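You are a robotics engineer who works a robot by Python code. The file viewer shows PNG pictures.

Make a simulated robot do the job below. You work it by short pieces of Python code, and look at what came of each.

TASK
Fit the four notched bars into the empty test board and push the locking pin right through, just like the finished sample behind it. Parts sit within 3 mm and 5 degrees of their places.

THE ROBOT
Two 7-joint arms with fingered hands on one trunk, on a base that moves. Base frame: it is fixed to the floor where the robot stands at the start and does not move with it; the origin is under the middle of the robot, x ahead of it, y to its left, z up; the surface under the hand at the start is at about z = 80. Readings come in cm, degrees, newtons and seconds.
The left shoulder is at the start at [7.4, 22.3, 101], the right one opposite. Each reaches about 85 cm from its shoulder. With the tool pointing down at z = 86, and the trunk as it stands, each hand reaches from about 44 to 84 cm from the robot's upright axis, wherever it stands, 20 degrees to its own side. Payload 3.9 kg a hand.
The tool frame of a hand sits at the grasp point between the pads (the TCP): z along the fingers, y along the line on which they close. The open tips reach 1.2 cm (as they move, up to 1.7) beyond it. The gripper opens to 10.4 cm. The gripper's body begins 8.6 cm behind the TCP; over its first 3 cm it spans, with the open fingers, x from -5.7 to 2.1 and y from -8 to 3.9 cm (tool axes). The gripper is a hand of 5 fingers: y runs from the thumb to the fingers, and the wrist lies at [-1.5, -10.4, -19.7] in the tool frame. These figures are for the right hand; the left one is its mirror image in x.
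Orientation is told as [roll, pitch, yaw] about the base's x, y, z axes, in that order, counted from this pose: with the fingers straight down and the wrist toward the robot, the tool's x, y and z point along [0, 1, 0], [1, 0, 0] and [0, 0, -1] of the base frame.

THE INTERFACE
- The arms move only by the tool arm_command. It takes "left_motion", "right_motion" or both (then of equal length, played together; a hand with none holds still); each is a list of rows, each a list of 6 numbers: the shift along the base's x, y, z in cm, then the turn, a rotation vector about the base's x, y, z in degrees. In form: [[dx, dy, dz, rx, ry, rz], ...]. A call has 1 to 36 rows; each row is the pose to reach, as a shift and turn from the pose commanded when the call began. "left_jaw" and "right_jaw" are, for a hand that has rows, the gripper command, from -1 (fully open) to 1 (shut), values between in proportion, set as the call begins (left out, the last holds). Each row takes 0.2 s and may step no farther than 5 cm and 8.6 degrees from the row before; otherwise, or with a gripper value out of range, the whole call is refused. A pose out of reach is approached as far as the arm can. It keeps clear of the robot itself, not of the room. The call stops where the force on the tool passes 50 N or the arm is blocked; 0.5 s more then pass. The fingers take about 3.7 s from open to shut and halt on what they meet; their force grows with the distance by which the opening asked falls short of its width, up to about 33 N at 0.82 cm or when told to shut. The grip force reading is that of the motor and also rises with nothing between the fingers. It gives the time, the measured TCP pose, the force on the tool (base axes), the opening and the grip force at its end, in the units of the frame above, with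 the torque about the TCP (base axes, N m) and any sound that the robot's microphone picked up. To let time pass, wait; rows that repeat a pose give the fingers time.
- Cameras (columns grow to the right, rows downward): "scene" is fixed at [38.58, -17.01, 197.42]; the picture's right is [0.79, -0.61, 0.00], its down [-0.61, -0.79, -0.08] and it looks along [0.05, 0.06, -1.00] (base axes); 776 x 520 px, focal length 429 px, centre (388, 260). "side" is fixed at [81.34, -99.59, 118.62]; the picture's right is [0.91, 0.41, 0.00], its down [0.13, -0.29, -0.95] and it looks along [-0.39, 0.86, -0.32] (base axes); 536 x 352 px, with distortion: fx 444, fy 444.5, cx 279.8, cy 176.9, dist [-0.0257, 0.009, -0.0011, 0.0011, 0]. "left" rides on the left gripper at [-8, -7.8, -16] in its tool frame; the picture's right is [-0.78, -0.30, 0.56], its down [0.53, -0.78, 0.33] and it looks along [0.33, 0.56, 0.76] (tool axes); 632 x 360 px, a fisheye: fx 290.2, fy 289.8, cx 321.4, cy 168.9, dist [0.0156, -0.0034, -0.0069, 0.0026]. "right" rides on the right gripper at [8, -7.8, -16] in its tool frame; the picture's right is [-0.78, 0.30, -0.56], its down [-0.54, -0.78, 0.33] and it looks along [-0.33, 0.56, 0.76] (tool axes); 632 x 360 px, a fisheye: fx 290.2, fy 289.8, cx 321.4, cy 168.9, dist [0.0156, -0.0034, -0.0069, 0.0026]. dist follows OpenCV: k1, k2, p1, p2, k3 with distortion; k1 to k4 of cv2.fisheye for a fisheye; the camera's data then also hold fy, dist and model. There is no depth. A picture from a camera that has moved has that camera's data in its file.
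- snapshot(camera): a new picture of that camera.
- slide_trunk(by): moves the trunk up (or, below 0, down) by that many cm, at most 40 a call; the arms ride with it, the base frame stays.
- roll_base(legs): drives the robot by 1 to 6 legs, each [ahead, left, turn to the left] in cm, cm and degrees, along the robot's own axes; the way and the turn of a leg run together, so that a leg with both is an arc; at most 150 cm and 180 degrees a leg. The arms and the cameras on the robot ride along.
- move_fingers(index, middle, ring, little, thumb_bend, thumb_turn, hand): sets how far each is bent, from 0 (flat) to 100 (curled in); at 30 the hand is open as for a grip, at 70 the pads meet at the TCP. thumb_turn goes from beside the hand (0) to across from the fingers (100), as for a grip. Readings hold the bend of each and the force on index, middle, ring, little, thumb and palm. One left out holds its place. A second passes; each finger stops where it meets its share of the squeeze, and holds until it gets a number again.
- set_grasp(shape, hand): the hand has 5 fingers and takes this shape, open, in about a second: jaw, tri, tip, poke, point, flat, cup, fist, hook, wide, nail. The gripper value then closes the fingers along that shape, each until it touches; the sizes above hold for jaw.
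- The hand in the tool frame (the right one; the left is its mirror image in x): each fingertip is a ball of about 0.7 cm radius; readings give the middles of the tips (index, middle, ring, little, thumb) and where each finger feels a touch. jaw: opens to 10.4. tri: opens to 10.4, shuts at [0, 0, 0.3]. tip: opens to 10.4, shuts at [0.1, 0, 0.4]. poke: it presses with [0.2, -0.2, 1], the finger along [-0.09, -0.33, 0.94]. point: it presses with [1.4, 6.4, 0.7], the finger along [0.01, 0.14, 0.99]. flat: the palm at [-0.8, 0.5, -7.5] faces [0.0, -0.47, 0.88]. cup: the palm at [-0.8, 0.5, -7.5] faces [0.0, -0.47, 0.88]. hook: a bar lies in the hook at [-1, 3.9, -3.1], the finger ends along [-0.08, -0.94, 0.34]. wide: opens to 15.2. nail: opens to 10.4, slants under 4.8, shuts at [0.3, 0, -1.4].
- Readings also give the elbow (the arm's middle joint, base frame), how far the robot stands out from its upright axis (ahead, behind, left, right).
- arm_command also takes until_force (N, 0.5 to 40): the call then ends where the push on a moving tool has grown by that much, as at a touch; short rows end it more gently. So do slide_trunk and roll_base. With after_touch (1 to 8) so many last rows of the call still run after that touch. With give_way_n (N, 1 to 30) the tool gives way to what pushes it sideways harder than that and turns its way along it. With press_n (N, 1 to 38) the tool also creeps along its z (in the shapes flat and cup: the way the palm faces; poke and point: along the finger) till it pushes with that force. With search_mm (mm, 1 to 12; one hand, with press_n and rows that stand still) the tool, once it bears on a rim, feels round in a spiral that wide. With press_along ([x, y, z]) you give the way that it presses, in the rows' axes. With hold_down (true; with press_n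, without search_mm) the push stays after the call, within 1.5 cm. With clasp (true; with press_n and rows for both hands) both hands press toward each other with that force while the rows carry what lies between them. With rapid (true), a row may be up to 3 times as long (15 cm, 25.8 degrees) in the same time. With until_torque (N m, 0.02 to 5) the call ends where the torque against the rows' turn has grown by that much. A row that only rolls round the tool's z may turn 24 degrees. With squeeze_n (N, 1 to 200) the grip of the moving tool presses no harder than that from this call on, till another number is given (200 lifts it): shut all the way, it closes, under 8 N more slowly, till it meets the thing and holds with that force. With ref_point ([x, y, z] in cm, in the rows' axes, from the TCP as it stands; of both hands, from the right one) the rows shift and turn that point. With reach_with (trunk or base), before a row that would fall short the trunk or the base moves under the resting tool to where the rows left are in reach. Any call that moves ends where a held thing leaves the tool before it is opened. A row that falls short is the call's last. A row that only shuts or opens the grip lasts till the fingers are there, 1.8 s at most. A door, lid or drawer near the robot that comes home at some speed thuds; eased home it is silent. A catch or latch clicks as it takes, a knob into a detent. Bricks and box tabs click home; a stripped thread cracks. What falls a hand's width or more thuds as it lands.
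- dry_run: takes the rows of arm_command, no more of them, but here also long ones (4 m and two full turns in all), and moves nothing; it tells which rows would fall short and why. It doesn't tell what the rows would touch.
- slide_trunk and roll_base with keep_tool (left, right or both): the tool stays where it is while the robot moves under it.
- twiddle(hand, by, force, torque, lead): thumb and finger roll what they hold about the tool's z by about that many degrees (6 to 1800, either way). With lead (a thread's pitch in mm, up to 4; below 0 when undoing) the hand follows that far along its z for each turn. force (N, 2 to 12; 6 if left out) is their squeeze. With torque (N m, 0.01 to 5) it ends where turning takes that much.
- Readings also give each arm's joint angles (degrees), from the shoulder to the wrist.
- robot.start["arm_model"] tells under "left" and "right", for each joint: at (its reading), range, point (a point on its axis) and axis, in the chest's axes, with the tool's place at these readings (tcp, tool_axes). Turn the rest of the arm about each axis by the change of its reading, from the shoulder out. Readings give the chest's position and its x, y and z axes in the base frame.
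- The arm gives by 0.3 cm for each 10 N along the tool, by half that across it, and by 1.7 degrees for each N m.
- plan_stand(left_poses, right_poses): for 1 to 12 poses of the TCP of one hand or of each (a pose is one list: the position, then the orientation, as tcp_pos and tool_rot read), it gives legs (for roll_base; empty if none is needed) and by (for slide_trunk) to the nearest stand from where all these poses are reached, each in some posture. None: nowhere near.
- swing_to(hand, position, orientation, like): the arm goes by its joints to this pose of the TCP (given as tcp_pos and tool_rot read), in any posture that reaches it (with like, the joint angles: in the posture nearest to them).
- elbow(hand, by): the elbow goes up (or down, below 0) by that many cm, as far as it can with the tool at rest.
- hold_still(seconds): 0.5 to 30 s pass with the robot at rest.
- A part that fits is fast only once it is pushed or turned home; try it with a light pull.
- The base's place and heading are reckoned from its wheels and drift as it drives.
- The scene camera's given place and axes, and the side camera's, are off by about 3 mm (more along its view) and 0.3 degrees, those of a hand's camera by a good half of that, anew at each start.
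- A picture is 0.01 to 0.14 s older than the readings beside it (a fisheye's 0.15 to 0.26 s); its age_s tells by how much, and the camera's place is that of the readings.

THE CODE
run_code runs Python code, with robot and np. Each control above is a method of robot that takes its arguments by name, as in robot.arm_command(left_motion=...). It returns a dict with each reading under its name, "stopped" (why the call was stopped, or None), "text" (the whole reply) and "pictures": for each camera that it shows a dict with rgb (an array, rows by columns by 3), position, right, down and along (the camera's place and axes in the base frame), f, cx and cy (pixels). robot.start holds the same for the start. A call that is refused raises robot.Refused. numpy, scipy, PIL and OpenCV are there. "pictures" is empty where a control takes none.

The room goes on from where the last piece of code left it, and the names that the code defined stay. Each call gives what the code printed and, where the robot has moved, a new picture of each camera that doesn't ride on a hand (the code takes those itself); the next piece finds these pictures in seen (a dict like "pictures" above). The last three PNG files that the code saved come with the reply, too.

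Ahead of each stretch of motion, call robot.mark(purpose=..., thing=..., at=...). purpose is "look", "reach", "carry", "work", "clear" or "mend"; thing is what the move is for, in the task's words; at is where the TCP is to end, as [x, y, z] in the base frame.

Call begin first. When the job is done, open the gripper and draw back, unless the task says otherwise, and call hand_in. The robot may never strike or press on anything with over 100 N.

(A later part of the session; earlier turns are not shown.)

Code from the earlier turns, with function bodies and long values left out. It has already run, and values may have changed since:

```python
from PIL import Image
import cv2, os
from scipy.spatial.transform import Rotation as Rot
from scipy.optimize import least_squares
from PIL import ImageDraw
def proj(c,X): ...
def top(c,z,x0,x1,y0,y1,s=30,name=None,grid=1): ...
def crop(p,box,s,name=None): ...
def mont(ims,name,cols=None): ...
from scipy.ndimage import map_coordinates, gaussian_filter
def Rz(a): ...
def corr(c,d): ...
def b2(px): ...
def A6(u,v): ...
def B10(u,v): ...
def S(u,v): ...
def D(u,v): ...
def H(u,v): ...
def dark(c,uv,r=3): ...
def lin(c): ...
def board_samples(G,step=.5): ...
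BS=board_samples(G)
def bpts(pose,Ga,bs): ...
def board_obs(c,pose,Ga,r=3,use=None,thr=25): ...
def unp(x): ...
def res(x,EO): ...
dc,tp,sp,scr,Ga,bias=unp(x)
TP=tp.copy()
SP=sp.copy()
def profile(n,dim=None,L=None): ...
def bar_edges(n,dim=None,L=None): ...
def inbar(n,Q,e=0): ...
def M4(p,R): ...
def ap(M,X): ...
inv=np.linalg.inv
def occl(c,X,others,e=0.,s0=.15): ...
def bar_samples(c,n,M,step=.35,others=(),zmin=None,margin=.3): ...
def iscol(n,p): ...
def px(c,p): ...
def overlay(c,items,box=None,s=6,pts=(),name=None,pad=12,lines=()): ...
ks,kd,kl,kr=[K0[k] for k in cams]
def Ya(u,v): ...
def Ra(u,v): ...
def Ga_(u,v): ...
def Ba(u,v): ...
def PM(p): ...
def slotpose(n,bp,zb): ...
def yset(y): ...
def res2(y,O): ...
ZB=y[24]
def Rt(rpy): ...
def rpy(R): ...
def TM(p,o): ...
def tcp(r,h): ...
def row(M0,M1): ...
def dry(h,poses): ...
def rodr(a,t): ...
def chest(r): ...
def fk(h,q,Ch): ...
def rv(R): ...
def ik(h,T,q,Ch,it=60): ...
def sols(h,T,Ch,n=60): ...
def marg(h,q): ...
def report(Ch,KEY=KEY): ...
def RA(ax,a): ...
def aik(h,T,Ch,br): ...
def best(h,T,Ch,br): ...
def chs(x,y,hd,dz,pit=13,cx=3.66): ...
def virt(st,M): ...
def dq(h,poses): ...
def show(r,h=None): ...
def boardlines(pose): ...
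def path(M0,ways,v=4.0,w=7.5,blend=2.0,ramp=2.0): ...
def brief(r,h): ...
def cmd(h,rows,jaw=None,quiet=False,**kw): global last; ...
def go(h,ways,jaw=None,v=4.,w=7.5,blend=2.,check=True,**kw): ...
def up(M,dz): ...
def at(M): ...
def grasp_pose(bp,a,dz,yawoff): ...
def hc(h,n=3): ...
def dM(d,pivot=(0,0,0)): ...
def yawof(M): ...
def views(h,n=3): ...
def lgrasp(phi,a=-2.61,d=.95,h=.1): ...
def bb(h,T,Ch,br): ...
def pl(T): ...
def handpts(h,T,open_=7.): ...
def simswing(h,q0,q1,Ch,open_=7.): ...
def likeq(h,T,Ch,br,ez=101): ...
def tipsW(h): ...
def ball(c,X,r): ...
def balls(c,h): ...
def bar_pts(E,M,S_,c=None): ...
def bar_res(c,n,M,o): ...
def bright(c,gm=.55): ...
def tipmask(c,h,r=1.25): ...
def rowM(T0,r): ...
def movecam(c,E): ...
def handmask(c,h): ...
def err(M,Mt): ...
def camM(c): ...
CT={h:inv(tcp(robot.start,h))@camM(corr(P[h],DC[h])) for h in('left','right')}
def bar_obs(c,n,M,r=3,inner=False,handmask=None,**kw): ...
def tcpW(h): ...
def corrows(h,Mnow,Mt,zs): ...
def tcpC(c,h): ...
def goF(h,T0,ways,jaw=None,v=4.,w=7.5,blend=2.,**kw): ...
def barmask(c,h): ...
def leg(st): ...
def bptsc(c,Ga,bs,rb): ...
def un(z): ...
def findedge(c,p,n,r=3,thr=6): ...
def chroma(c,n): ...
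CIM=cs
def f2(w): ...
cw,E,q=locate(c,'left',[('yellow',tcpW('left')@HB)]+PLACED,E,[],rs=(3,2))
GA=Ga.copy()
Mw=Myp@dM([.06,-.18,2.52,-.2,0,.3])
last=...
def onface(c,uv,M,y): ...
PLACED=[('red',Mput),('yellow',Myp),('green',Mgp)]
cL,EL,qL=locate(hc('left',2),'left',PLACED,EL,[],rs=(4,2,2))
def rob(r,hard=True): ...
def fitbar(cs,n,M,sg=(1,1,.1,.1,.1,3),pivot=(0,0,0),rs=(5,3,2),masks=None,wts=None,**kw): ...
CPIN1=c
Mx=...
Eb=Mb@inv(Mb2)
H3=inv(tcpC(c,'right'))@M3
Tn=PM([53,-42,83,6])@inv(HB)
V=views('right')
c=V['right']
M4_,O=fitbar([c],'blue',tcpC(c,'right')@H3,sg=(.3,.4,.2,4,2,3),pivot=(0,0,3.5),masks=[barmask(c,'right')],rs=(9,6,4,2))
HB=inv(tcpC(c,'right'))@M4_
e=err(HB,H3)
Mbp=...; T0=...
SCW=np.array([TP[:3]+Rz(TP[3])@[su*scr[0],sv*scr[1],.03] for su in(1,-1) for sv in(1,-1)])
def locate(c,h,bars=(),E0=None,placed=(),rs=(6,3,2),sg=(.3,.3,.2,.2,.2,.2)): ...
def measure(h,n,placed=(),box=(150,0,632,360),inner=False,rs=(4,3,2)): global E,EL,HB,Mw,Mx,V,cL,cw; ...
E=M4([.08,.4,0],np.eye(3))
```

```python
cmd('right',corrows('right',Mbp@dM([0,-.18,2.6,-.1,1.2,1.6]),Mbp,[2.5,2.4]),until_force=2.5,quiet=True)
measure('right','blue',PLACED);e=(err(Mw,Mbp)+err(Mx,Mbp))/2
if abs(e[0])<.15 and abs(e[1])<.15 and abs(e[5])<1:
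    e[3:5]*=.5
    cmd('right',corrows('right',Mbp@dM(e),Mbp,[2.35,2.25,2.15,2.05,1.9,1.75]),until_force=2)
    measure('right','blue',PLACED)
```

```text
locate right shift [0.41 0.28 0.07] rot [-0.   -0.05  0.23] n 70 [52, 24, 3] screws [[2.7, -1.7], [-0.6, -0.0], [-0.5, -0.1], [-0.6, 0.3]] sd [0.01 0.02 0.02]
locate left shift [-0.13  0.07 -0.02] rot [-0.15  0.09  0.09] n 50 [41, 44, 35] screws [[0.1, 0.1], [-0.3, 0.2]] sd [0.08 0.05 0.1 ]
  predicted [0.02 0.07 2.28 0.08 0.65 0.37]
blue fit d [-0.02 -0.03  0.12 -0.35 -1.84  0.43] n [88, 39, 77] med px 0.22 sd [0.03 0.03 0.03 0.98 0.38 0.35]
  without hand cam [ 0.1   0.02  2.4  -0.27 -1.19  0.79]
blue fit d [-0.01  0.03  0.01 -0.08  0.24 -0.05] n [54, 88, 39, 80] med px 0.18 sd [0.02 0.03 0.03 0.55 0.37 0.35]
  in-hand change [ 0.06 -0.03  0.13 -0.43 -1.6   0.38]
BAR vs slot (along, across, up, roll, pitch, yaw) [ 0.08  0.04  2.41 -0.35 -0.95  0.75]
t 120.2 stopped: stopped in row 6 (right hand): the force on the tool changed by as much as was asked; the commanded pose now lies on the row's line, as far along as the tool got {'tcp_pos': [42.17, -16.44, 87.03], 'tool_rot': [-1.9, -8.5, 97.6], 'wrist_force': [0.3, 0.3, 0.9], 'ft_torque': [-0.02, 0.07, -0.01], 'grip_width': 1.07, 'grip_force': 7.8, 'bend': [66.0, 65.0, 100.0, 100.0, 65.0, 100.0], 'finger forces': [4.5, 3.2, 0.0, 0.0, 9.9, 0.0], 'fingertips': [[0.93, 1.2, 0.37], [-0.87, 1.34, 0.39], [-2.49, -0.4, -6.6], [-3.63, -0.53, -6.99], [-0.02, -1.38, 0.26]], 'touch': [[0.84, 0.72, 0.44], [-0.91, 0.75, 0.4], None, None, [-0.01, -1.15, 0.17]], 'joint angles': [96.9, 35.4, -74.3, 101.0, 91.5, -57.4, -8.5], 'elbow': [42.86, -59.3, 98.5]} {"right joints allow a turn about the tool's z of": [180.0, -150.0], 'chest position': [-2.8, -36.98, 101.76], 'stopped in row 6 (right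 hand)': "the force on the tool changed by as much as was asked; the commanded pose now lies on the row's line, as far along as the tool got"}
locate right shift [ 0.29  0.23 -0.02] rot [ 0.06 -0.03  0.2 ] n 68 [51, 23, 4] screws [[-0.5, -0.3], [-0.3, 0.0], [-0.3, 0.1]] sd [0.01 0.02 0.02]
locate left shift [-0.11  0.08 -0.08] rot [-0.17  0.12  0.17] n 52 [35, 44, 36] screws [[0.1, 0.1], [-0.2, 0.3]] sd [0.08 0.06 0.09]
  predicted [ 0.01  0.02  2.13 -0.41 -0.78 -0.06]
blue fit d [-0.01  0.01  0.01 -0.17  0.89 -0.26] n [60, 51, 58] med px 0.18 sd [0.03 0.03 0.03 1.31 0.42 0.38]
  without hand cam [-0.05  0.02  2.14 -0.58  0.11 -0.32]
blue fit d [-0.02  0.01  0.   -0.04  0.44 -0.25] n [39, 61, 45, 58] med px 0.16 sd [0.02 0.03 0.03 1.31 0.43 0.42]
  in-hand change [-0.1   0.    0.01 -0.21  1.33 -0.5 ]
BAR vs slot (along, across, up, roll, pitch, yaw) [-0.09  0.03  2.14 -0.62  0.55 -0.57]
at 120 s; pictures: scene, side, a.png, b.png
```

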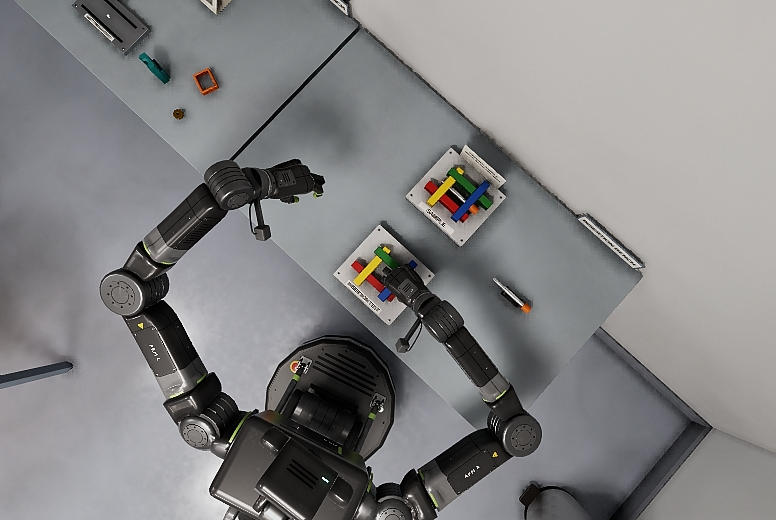

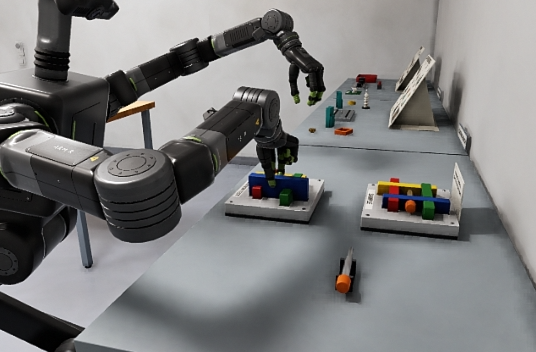

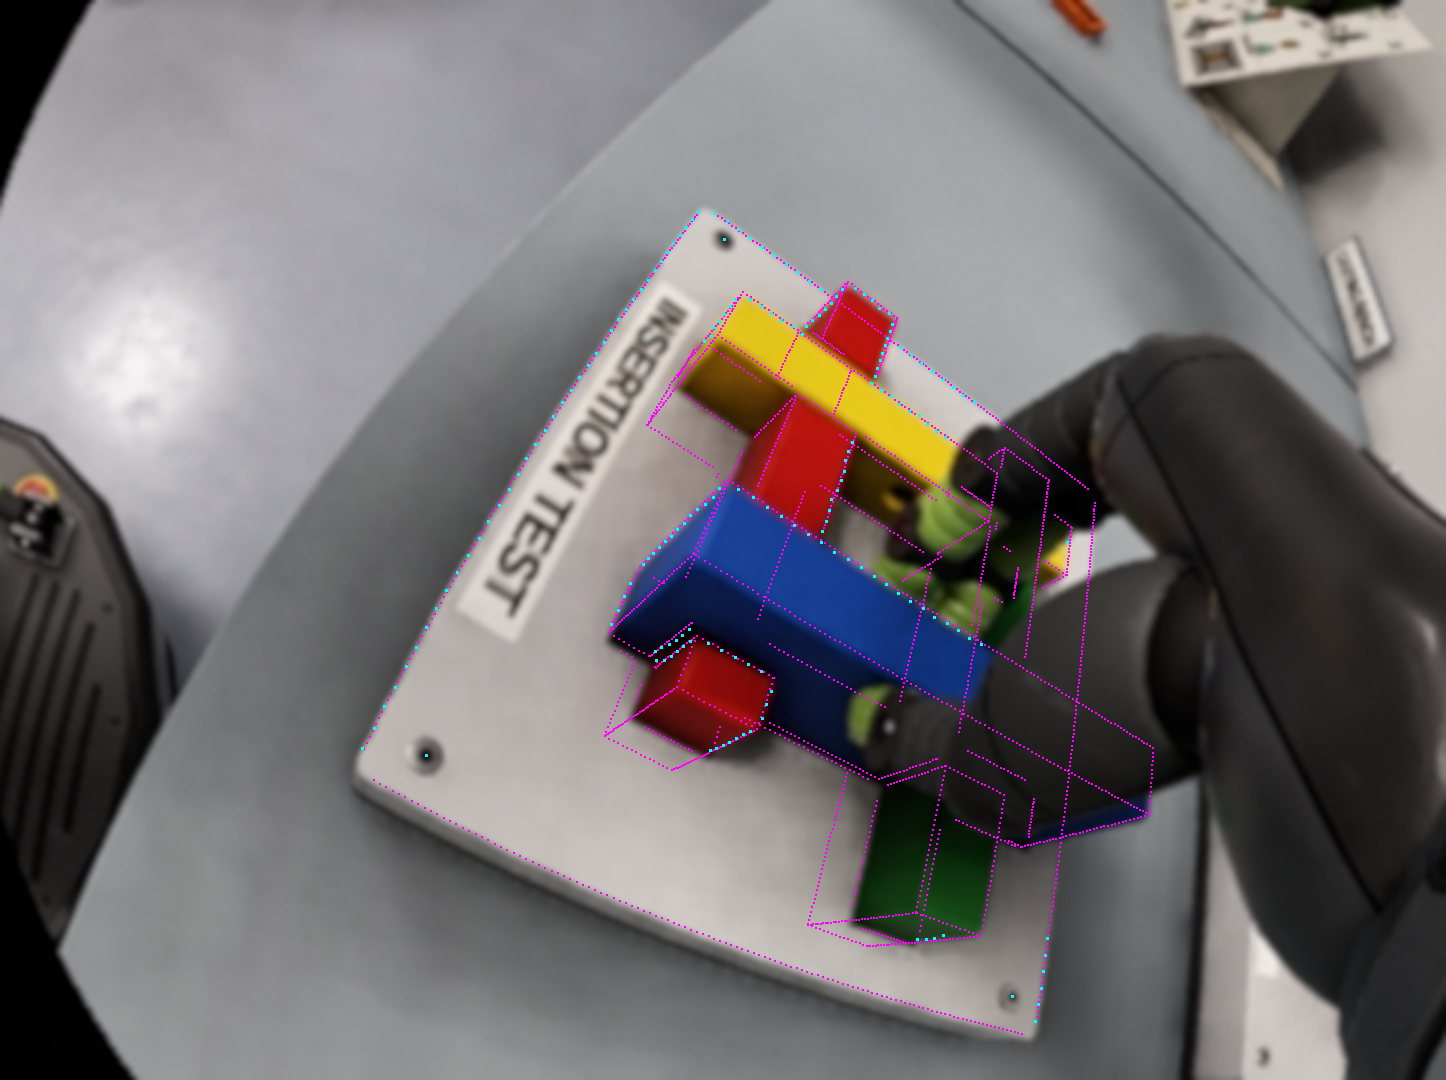

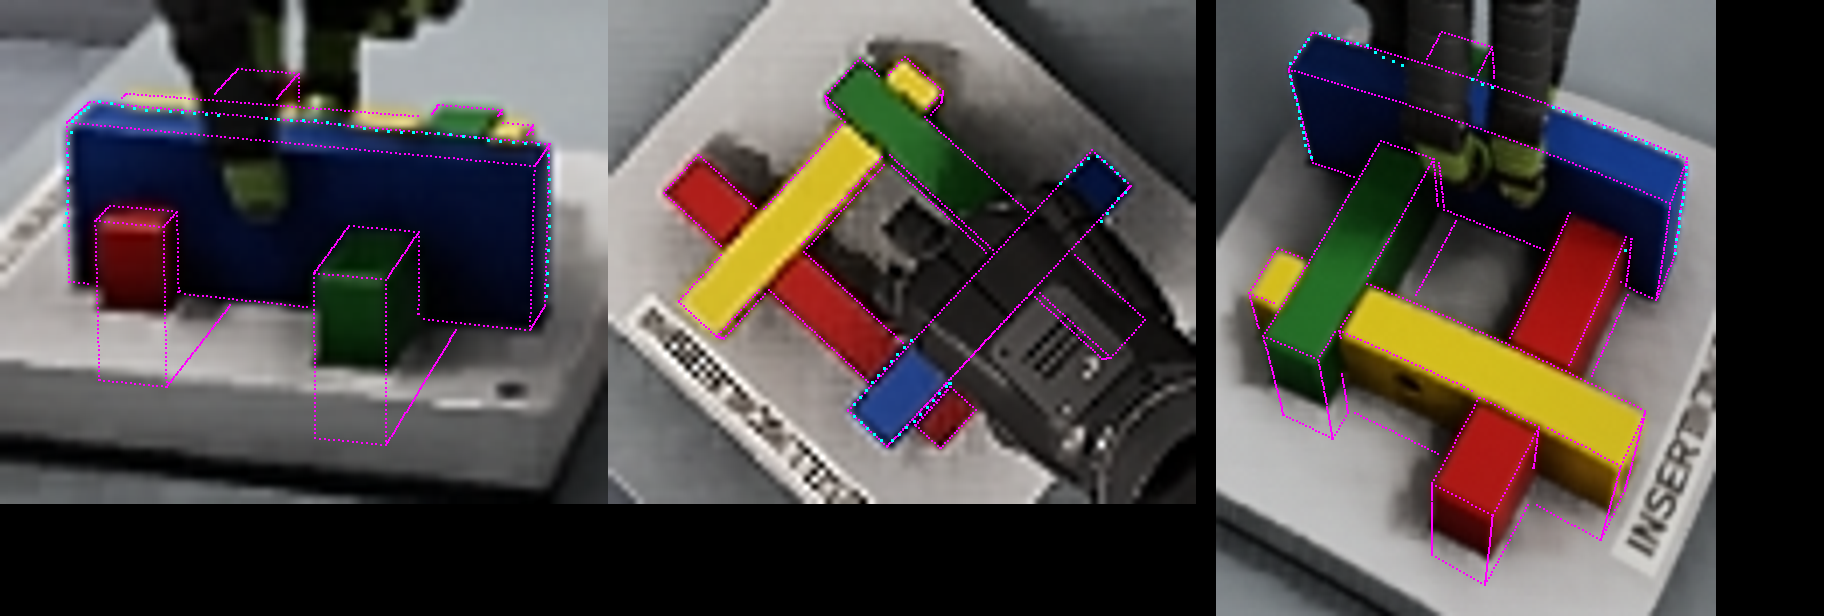

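```python
cmd('right',corrows('right',Mbp@dM([-.1,.04,2.14,0,0,-.45]),Mbp,[2.24,2.2,2.1,2.0,1.9,1.75,1.6]),until_force=2.5)
measure('right','blue',PLACED);e=err(Mw,Mbp)
if last['stopped'] is None and e[2]+abs(e[4])*.115<1.95:
    cmd('right',[[0,0,z-e[2],0,0,0] for z in(1.35,1.05,.75,.5,.3,.15,0,-.15,-.3)],until_force=2.5)
    measure('right','blue',PLACED)
```

```text
t 122.1 stopped: None {'tcp_pos': [42.25, -16.69, 86.52], 'tool_rot': [-1.9, -8.5, 98.0], 'wrist_force': [-2.1, -0.2, 0.8], 'ft_torque': [0.0, 0.03, 0.0], 'grip_width': 1.07, 'grip_force': 6.1, 'bend': [66.0, 65.0, 100.0, 100.0, 65.0, 100.0], 'finger forces': [4.2, 3.5, 0.1, 0.1, 9.8, 0.0], 'fingertips': [[0.93, 1.2, 0.37], [-0.87, 1.34, 0.39], [-2.49, -0.4, -6.6], [-3.63, -0.53, -6.99], [-0.02, -1.38, 0.26]], 'touch': [[0.92, 0.75, 0.44], [-0.88, 0.85, 0.37], None, None, [-0.09, -1.22, 0.06]], 'joint angles': [96.1, 35.5, -74.3, 100.8, 91.7, -57.2, -9.7], 'elbow': [42.81, -59.57, 98.22]} {"right joints allow a turn about the tool's z of": [180.0, -150.0], 'chest position': [-2.83, -36.98, 101.76]}
locate right shift [0.19 0.18 0.02] rot [ 0.01 -0.07  0.18] n 63 [52, 23, 1] screws [[-0.5, -0.2], [-0.4, 0.0], [-0.4, 0.0]] sd [0.01 0.02 0.02]
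locate left shift [-0.11  0.07 -0.03] rot [-0.17  0.08  0.08] n 52 [40, 45, 42] screws [[0.1, 0.1], [-0.3, 0.1]] sd [0.08 0.05 0.1 ]
  predicted [-0.08 -0.04  1.65 -0.64  0.57  0.04]
blue fit d [-0.    0.04  0.1  -0.12 -2.63 -0.11] n [59, 57, 54] med px 0.19 sd [0.03 0.03 0.03 1.27 0.44 0.33]
  without hand cam [ 0.06 -0.01  1.76 -0.76 -2.06 -0.06]
blue fit d [-0.   -0.03 -0.04  0.99 -0.34  0.18] n [31, 58, 38, 54] med px 0.15 sd [0.02 0.04 0.04 1.56 0.45 0.41]
  in-hand change [ 0.16  0.05  0.07  0.87 -2.98  0.09]
BAR vs slot (along, across, up, roll, pitch, yaw) [ 0.08  0.01  1.71  0.23 -2.41  0.14]
at 122 s; pictures: scene, side, a.png, b.png
```

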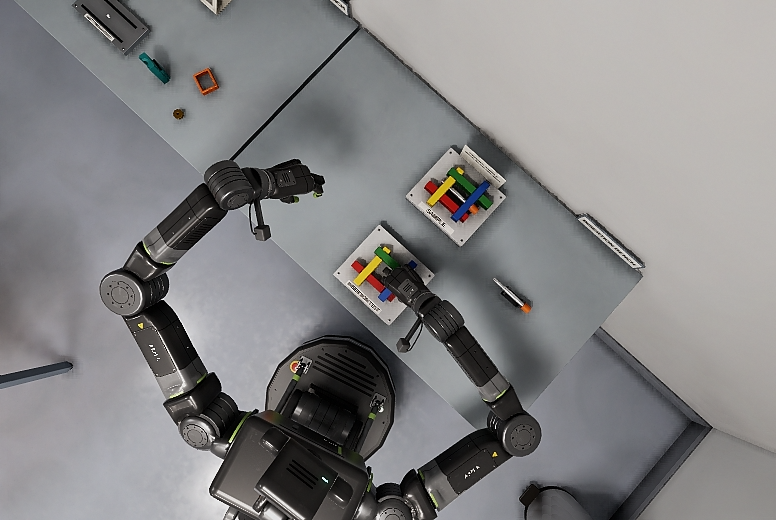

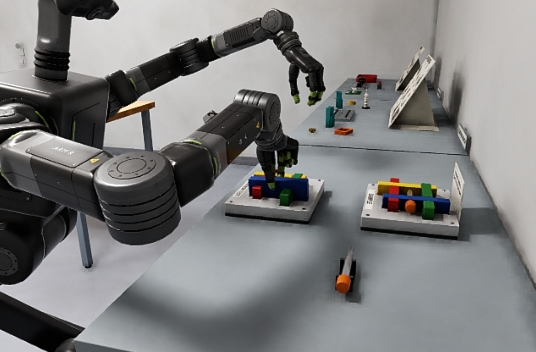

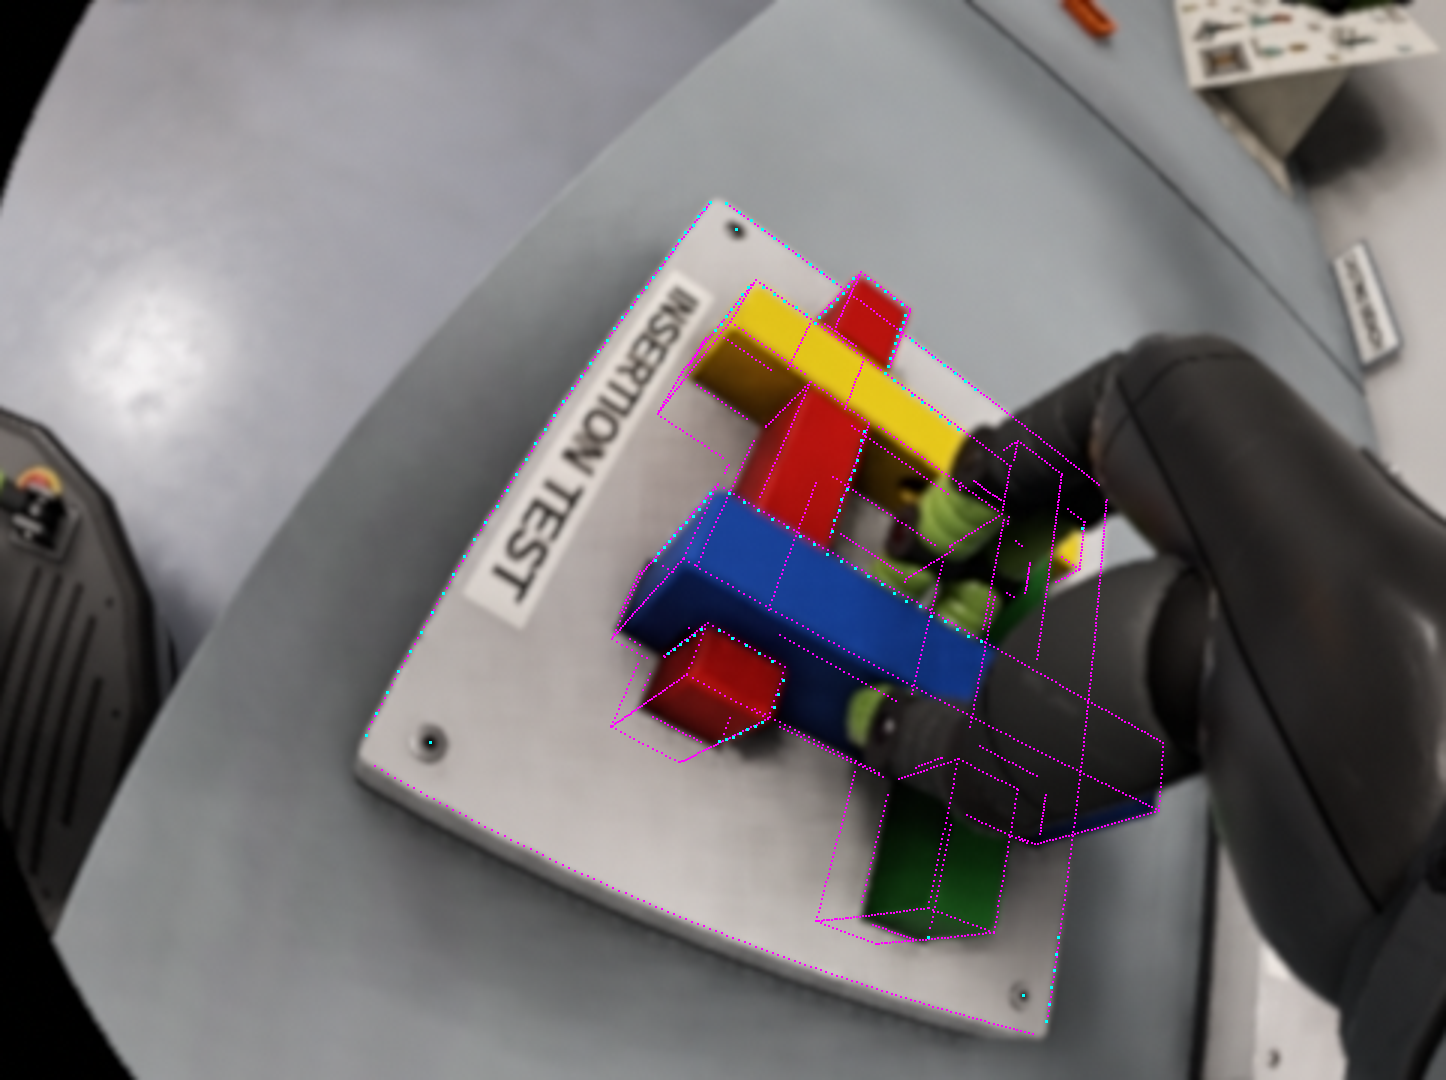

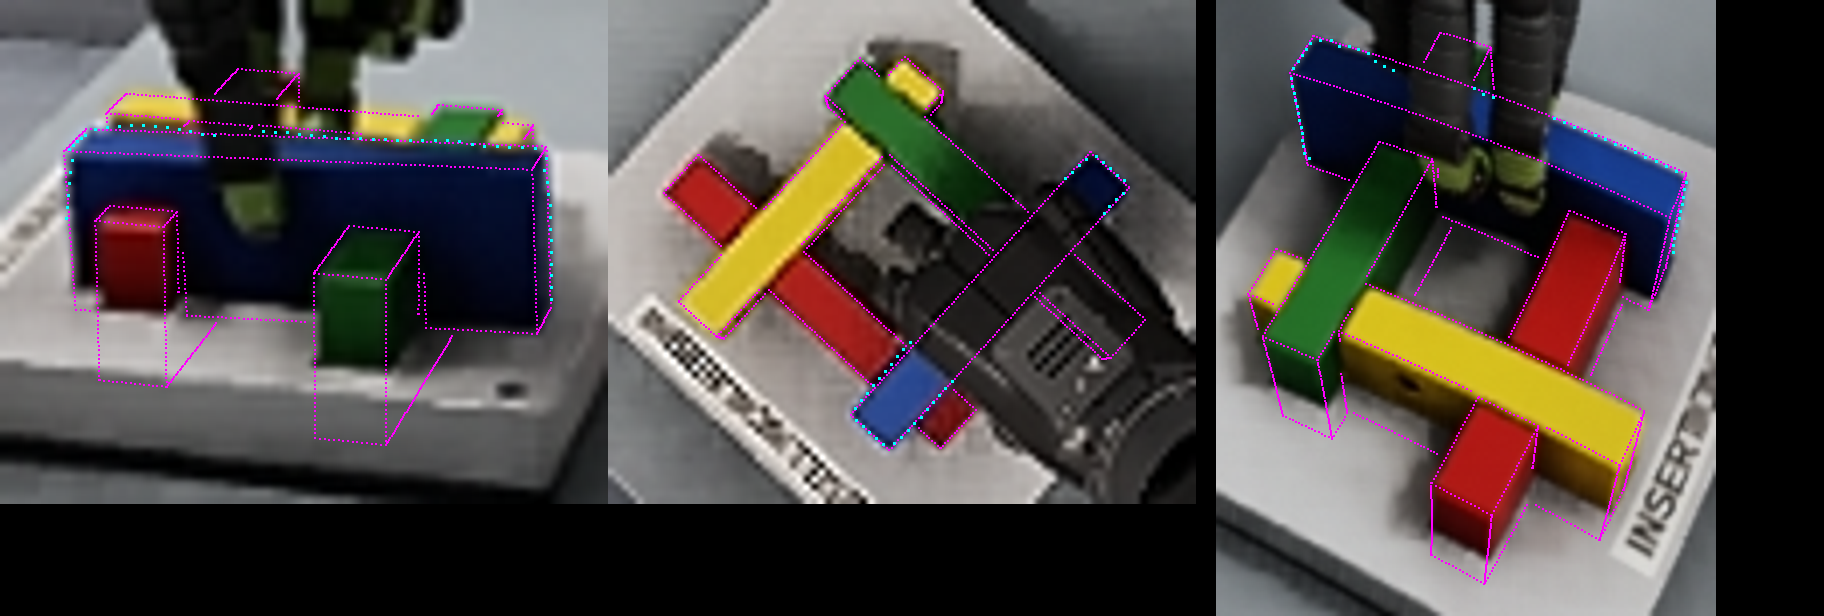

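```python
vv=Mbp[:3,1];uu=Mbp[:3,0]
rows=[[*(-.02*uu+[0,0,z]),*(vv*a)] for z,a in((.08,.8),(.05,1.3),(-.1,1.5),(-.25,1.5),(-.45,1.5))]
cmd('right',rows,until_force=3)
measure('right','blue',PLACED);e=err(Mw,Mbp)
if e[2]+abs(e[4])*.115<1.8:
    cmd('right',[[0,0,z-e[2],0,0,0] for z in(1.35,1.05,.75,.5,.3,.15,0,-.15,-.3) if z<e[2]-.1],until_force=3)
    measure('right','blue',PLACED)
```

```text
t 123.8 stopped: None {'tcp_pos': [42.33, -16.61, 85.95], 'tool_rot': [-0.5, -8.7, 98.0], 'wrist_force': [-0.5, -0.4, 0.0], 'ft_torque': [0.01, 0.0, -0.02], 'grip_width': 1.07, 'grip_force': 6.8, 'bend': [65.0, 65.0, 100.0, 100.0, 65.0, 100.0], 'finger forces': [4.1, 3.6, 0.0, 0.0, 10.0, 0.0], 'fingertips': [[0.93, 1.2, 0.37], [-0.87, 1.34, 0.39], [-2.49, -0.4, -6.6], [-3.63, -0.53, -6.99], [-0.02, -1.38, 0.26]], 'touch': [[0.95, 0.68, 0.36], [-0.92, 0.8, 0.39], None, None, [0.03, -1.21, 0.11]], 'joint angles': [95.2, 35.4, -74.0, 100.0, 92.8, -57.1, -10.5], 'elbow': [42.65, -59.22, 97.7]} {"right joints allow a turn about the tool's z of": [180.0, -150.0], 'chest position': [-2.8, -36.98, 101.76]}
locate right shift [ 0.25  0.28 -0.01] rot [ 0.   -0.09  0.25] n 64 [42, 23, 1] screws [[-0.7, -0.3], [-0.2, 0.1], [-0.3, 0.1]] sd [0.01 0.02 0.02]
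locate left shift [-0.1   0.08 -0.05] rot [-0.14  0.11  0.1 ] n 50 [46, 43, 39] screws [[0.1, 0.2], [-0.4, 0.1]] sd [0.08 0.05 0.1 ]
  predicted [ 0.09  0.02  1.13  0.48 -1.05  0.18]
blue fit d [-0.04  0.02  0.03 -0.68  0.71 -0.23] n [52, 44, 50] med px 0.19 sd [0.03 0.03 0.04 1.34 0.45 0.36]
  without hand cam [ 0.02  0.01  1.16 -0.2  -0.34 -0.05]
blue fit d [ 0.03 -0.05 -0.02  0.08  0.26  0.02] n [30, 53, 44, 50] med px 0.15 sd [0.02 0.03 0.04 1.16 0.46 0.38]
  in-hand change [-0.06 -0.07  0.01 -0.6   0.97 -0.2 ]
BAR vs slot (along, across, up, roll, pitch, yaw) [ 0.03 -0.04  1.14 -0.12 -0.08 -0.03]
t 126.0 stopped: stopped in row 7 (right hand): the force on the tool changed by as much as was asked; the commanded pose now lies on the row's line, as far along as the tool got {'tcp_pos': [42.29, -16.56, 84.85], 'tool_rot': [-0.5, -8.6, 98.0], 'wrist_force': [0.0, 0.1, 0.6], 'ft_torque': [0.02, -0.01, 0.0], 'grip_width': 1.09, 'grip_force': 7.0, 'bend': [66.0, 65.0, 100.0, 100.0, 65.0, 100.0], 'finger forces': [4.1, 3.5, 0.0, 0.0, 10.6, 0.1], 'fingertips': [[0.93, 1.2, 0.37], [-0.87, 1.34, 0.39], [-2.49, -0.4, -6.6], [-3.63, -0.53, -6.99], [-0.02, -1.38, 0.26]], 'touch': [[0.83, 0.7, 0.41], [-0.96, 0.78, 0.4], None, None, [0.06, -1.2, 0.22]], 'joint angles': [93.9, 35.4, -74.3, 100.0, 91.8, -56.3, -10.9], 'elbow': [42.22, -59.28, 97.09]} {"right joints allow a turn about the tool's z of": [180.0, -150.0], 'chest position': [-2.8, -36.99, 101.76], 'stopped in row 7 (right hand)': "the force on the tool changed by as much as was asked; the commanded pose now lies on the row's line, as far along as the tool got"}
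locate right shift [ 0.25  0.23 -0.01] rot [ 0.06 -0.02  0.17] n 66 [55, 22, 0] screws [[-0.7, -0.2], [-0.4, -0.0], [-0.3, 0.1]] sd [0.01 0.02 0.02]
locate left shift [-0.12  0.09 -0.03] rot [-0.13  0.15  0.12] n 53 [46, 43, 39] screws [[0.1, 0.1], [2.3, 0.6], [-0.3, 0.1]] sd [0.08 0.05 0.1 ]
  predicted [-0.   -0.01  0.   -0.13 -0.16  0.02]
blue fit d [-0.    0.04  0.06  0.68  0.26 -0.16] n [48, 38, 42] med px 0.16 sd [0.04 0.04 0.03 1.68 0.44 0.41]
  without hand cam [-0.02  0.08  0.06  0.55  0.1  -0.15]
blue fit d [ 0.02 -0.04 -0.03  0.35 -0.16 -0.05] n [27, 47, 38, 42] med px 0.17 sd [0.03 0.04 0.04 1.77 0.5  0.44]
  in-hand change [ 0.01  0.07  0.03  1.03  0.11 -0.22]
BAR vs slot (along, across, up, roll, pitch, yaw) [ 0.01  0.06  0.04  0.9  -0.06 -0.2 ]
at 126 s; pictures: scene, side, a.png, b.png
```

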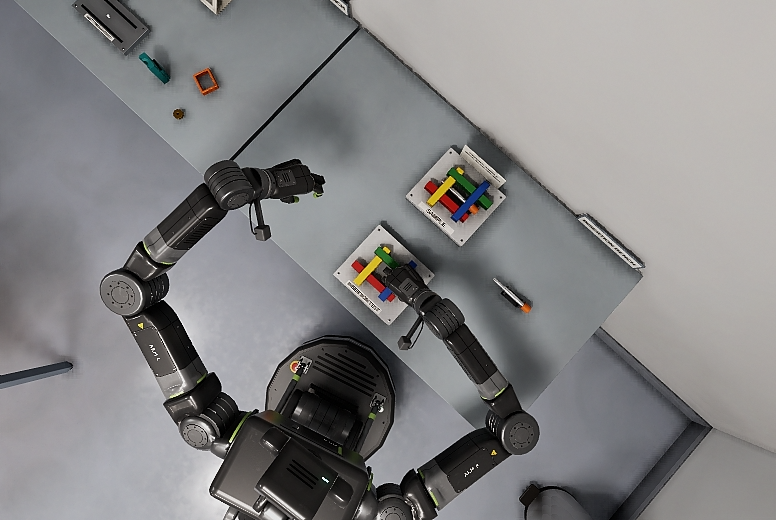

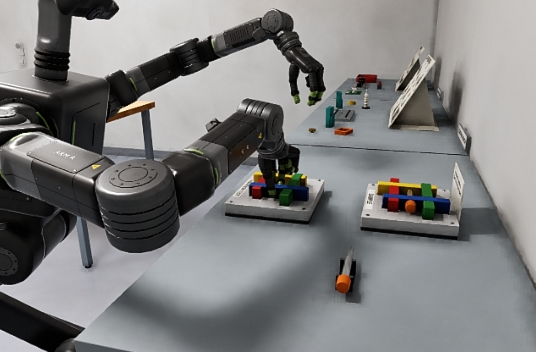

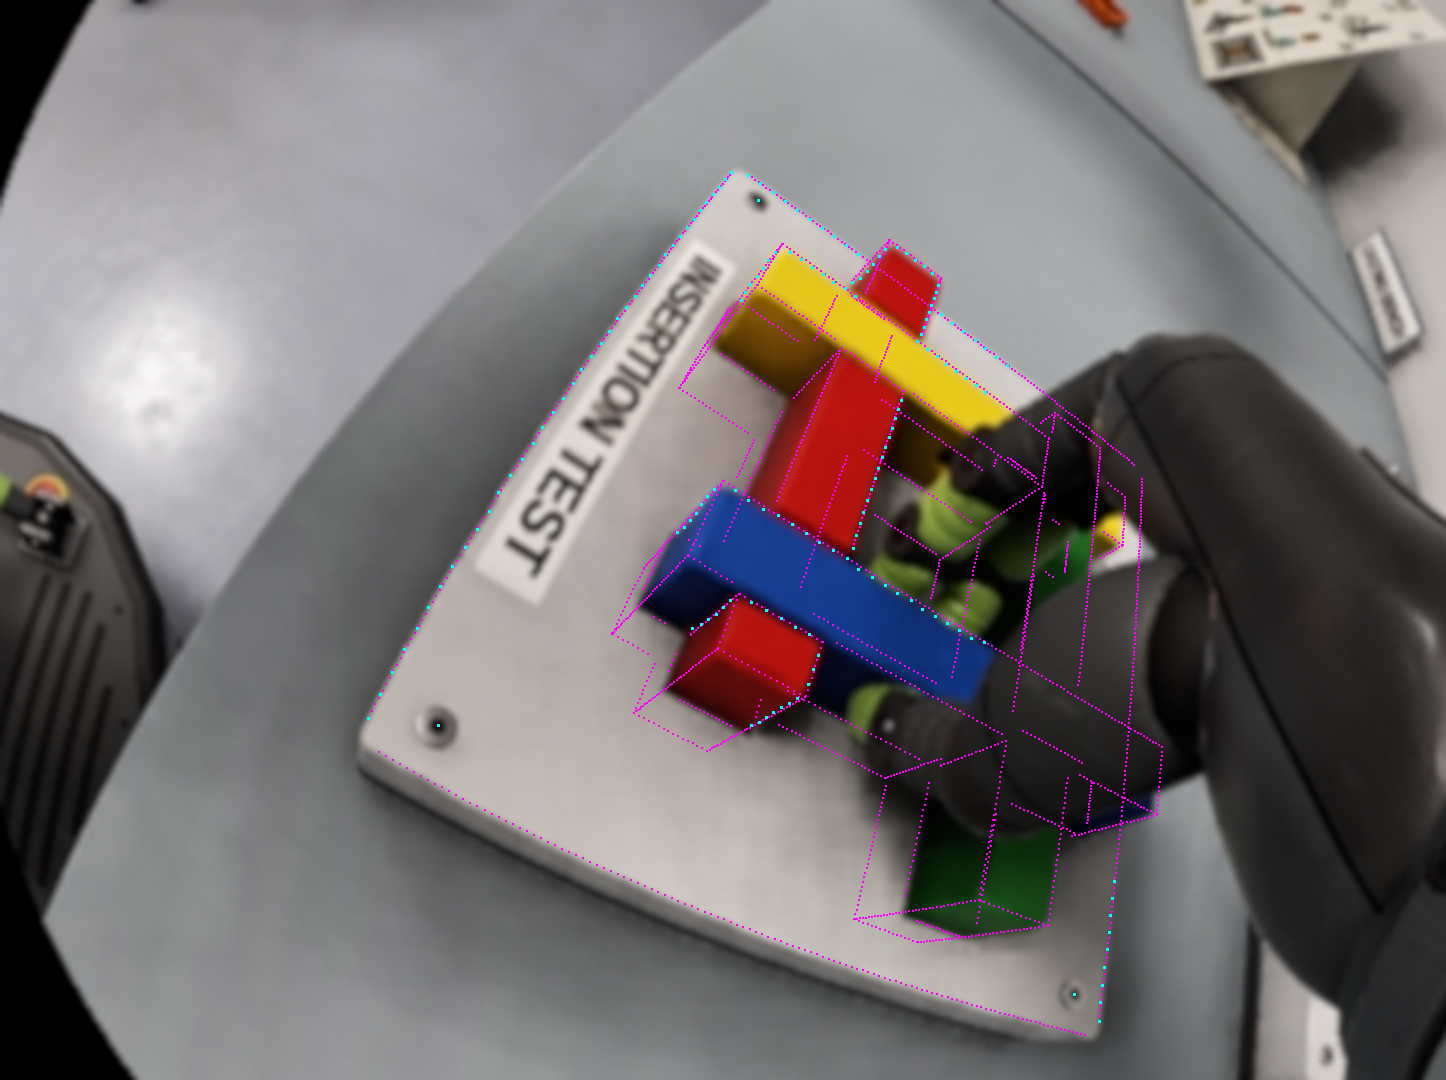

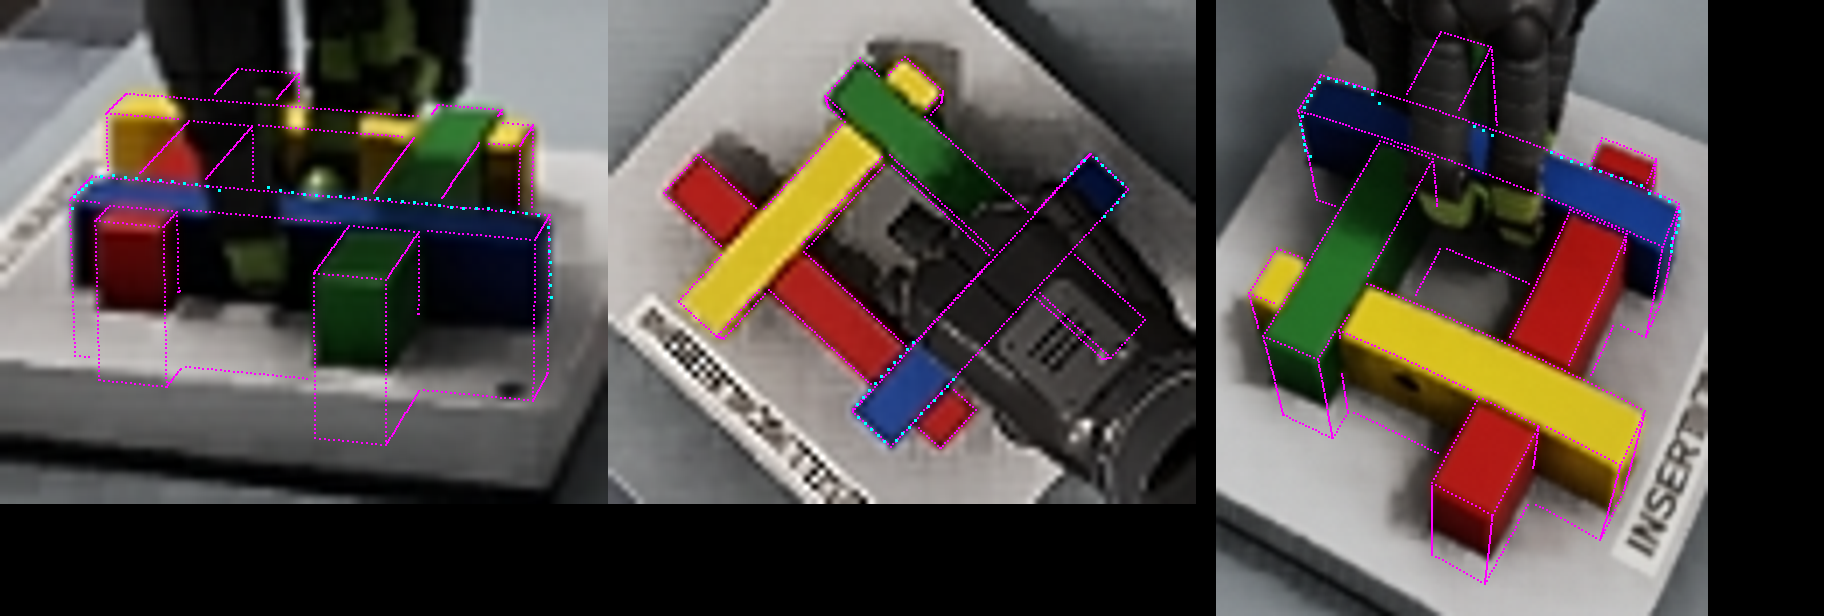

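```python
cp=movecam(CPIN1,Eb)
A_=np.array([66.06,-43.33,82.7]);B_=np.array([64.08,-31.77,82.6]);ax_=(B_-A_)/np.linalg.norm(B_-A_)
def strip(c,O_,ax_,s0=-2,s1=13,w=2.2,s=90):
    t=s0+(np.arange(int((s1-s0)*s))+.5)/s;r=-w+(np.arange(int(2*w*s))+.5)/s
    n=np.cross(ax_,c['position']-O_);n/=np.linalg.norm(n)
    X=O_+t[None,:,None]*ax_+r[:,None,None]*n;uv=proj(c,X).astype(np.float32)-.5
    im=Image.fromarray(cv2.remap(c['rgb'],uv[...,0],uv[...,1],cv2.INTER_CUBIC));d=ImageDraw.Draw(im)
    for a in range(int(s0),int(s1)+1):
        d.text(((a-s0)*s+2,0),str(a),fill=(255,0,255))
        for b in(-2,-1,0,1,2): d.rectangle(((a-s0)*s-1,(b+w)*s-1,(a-s0)*s+1,(b+w)*s+1),fill=(255,0,255))
    return im
mont([strip(k,A_,ax_) for k in(cp,CIM[4],CIM[1])],'a.png',1)
uu=Rz(TP[3])[:,0];vv=Rz(TP[3])[:,1];zz=np.array([0,0,1.])
As=SP[:3]+.15*uu-4.76*vv;As[2]=ZB+3.51
mont([strip(k,As,vv,-3,12) for k in(kl,ks,CIM[1])],'b.png',1)
```

```text
at 126 s; pictures: a.png, b.png
```

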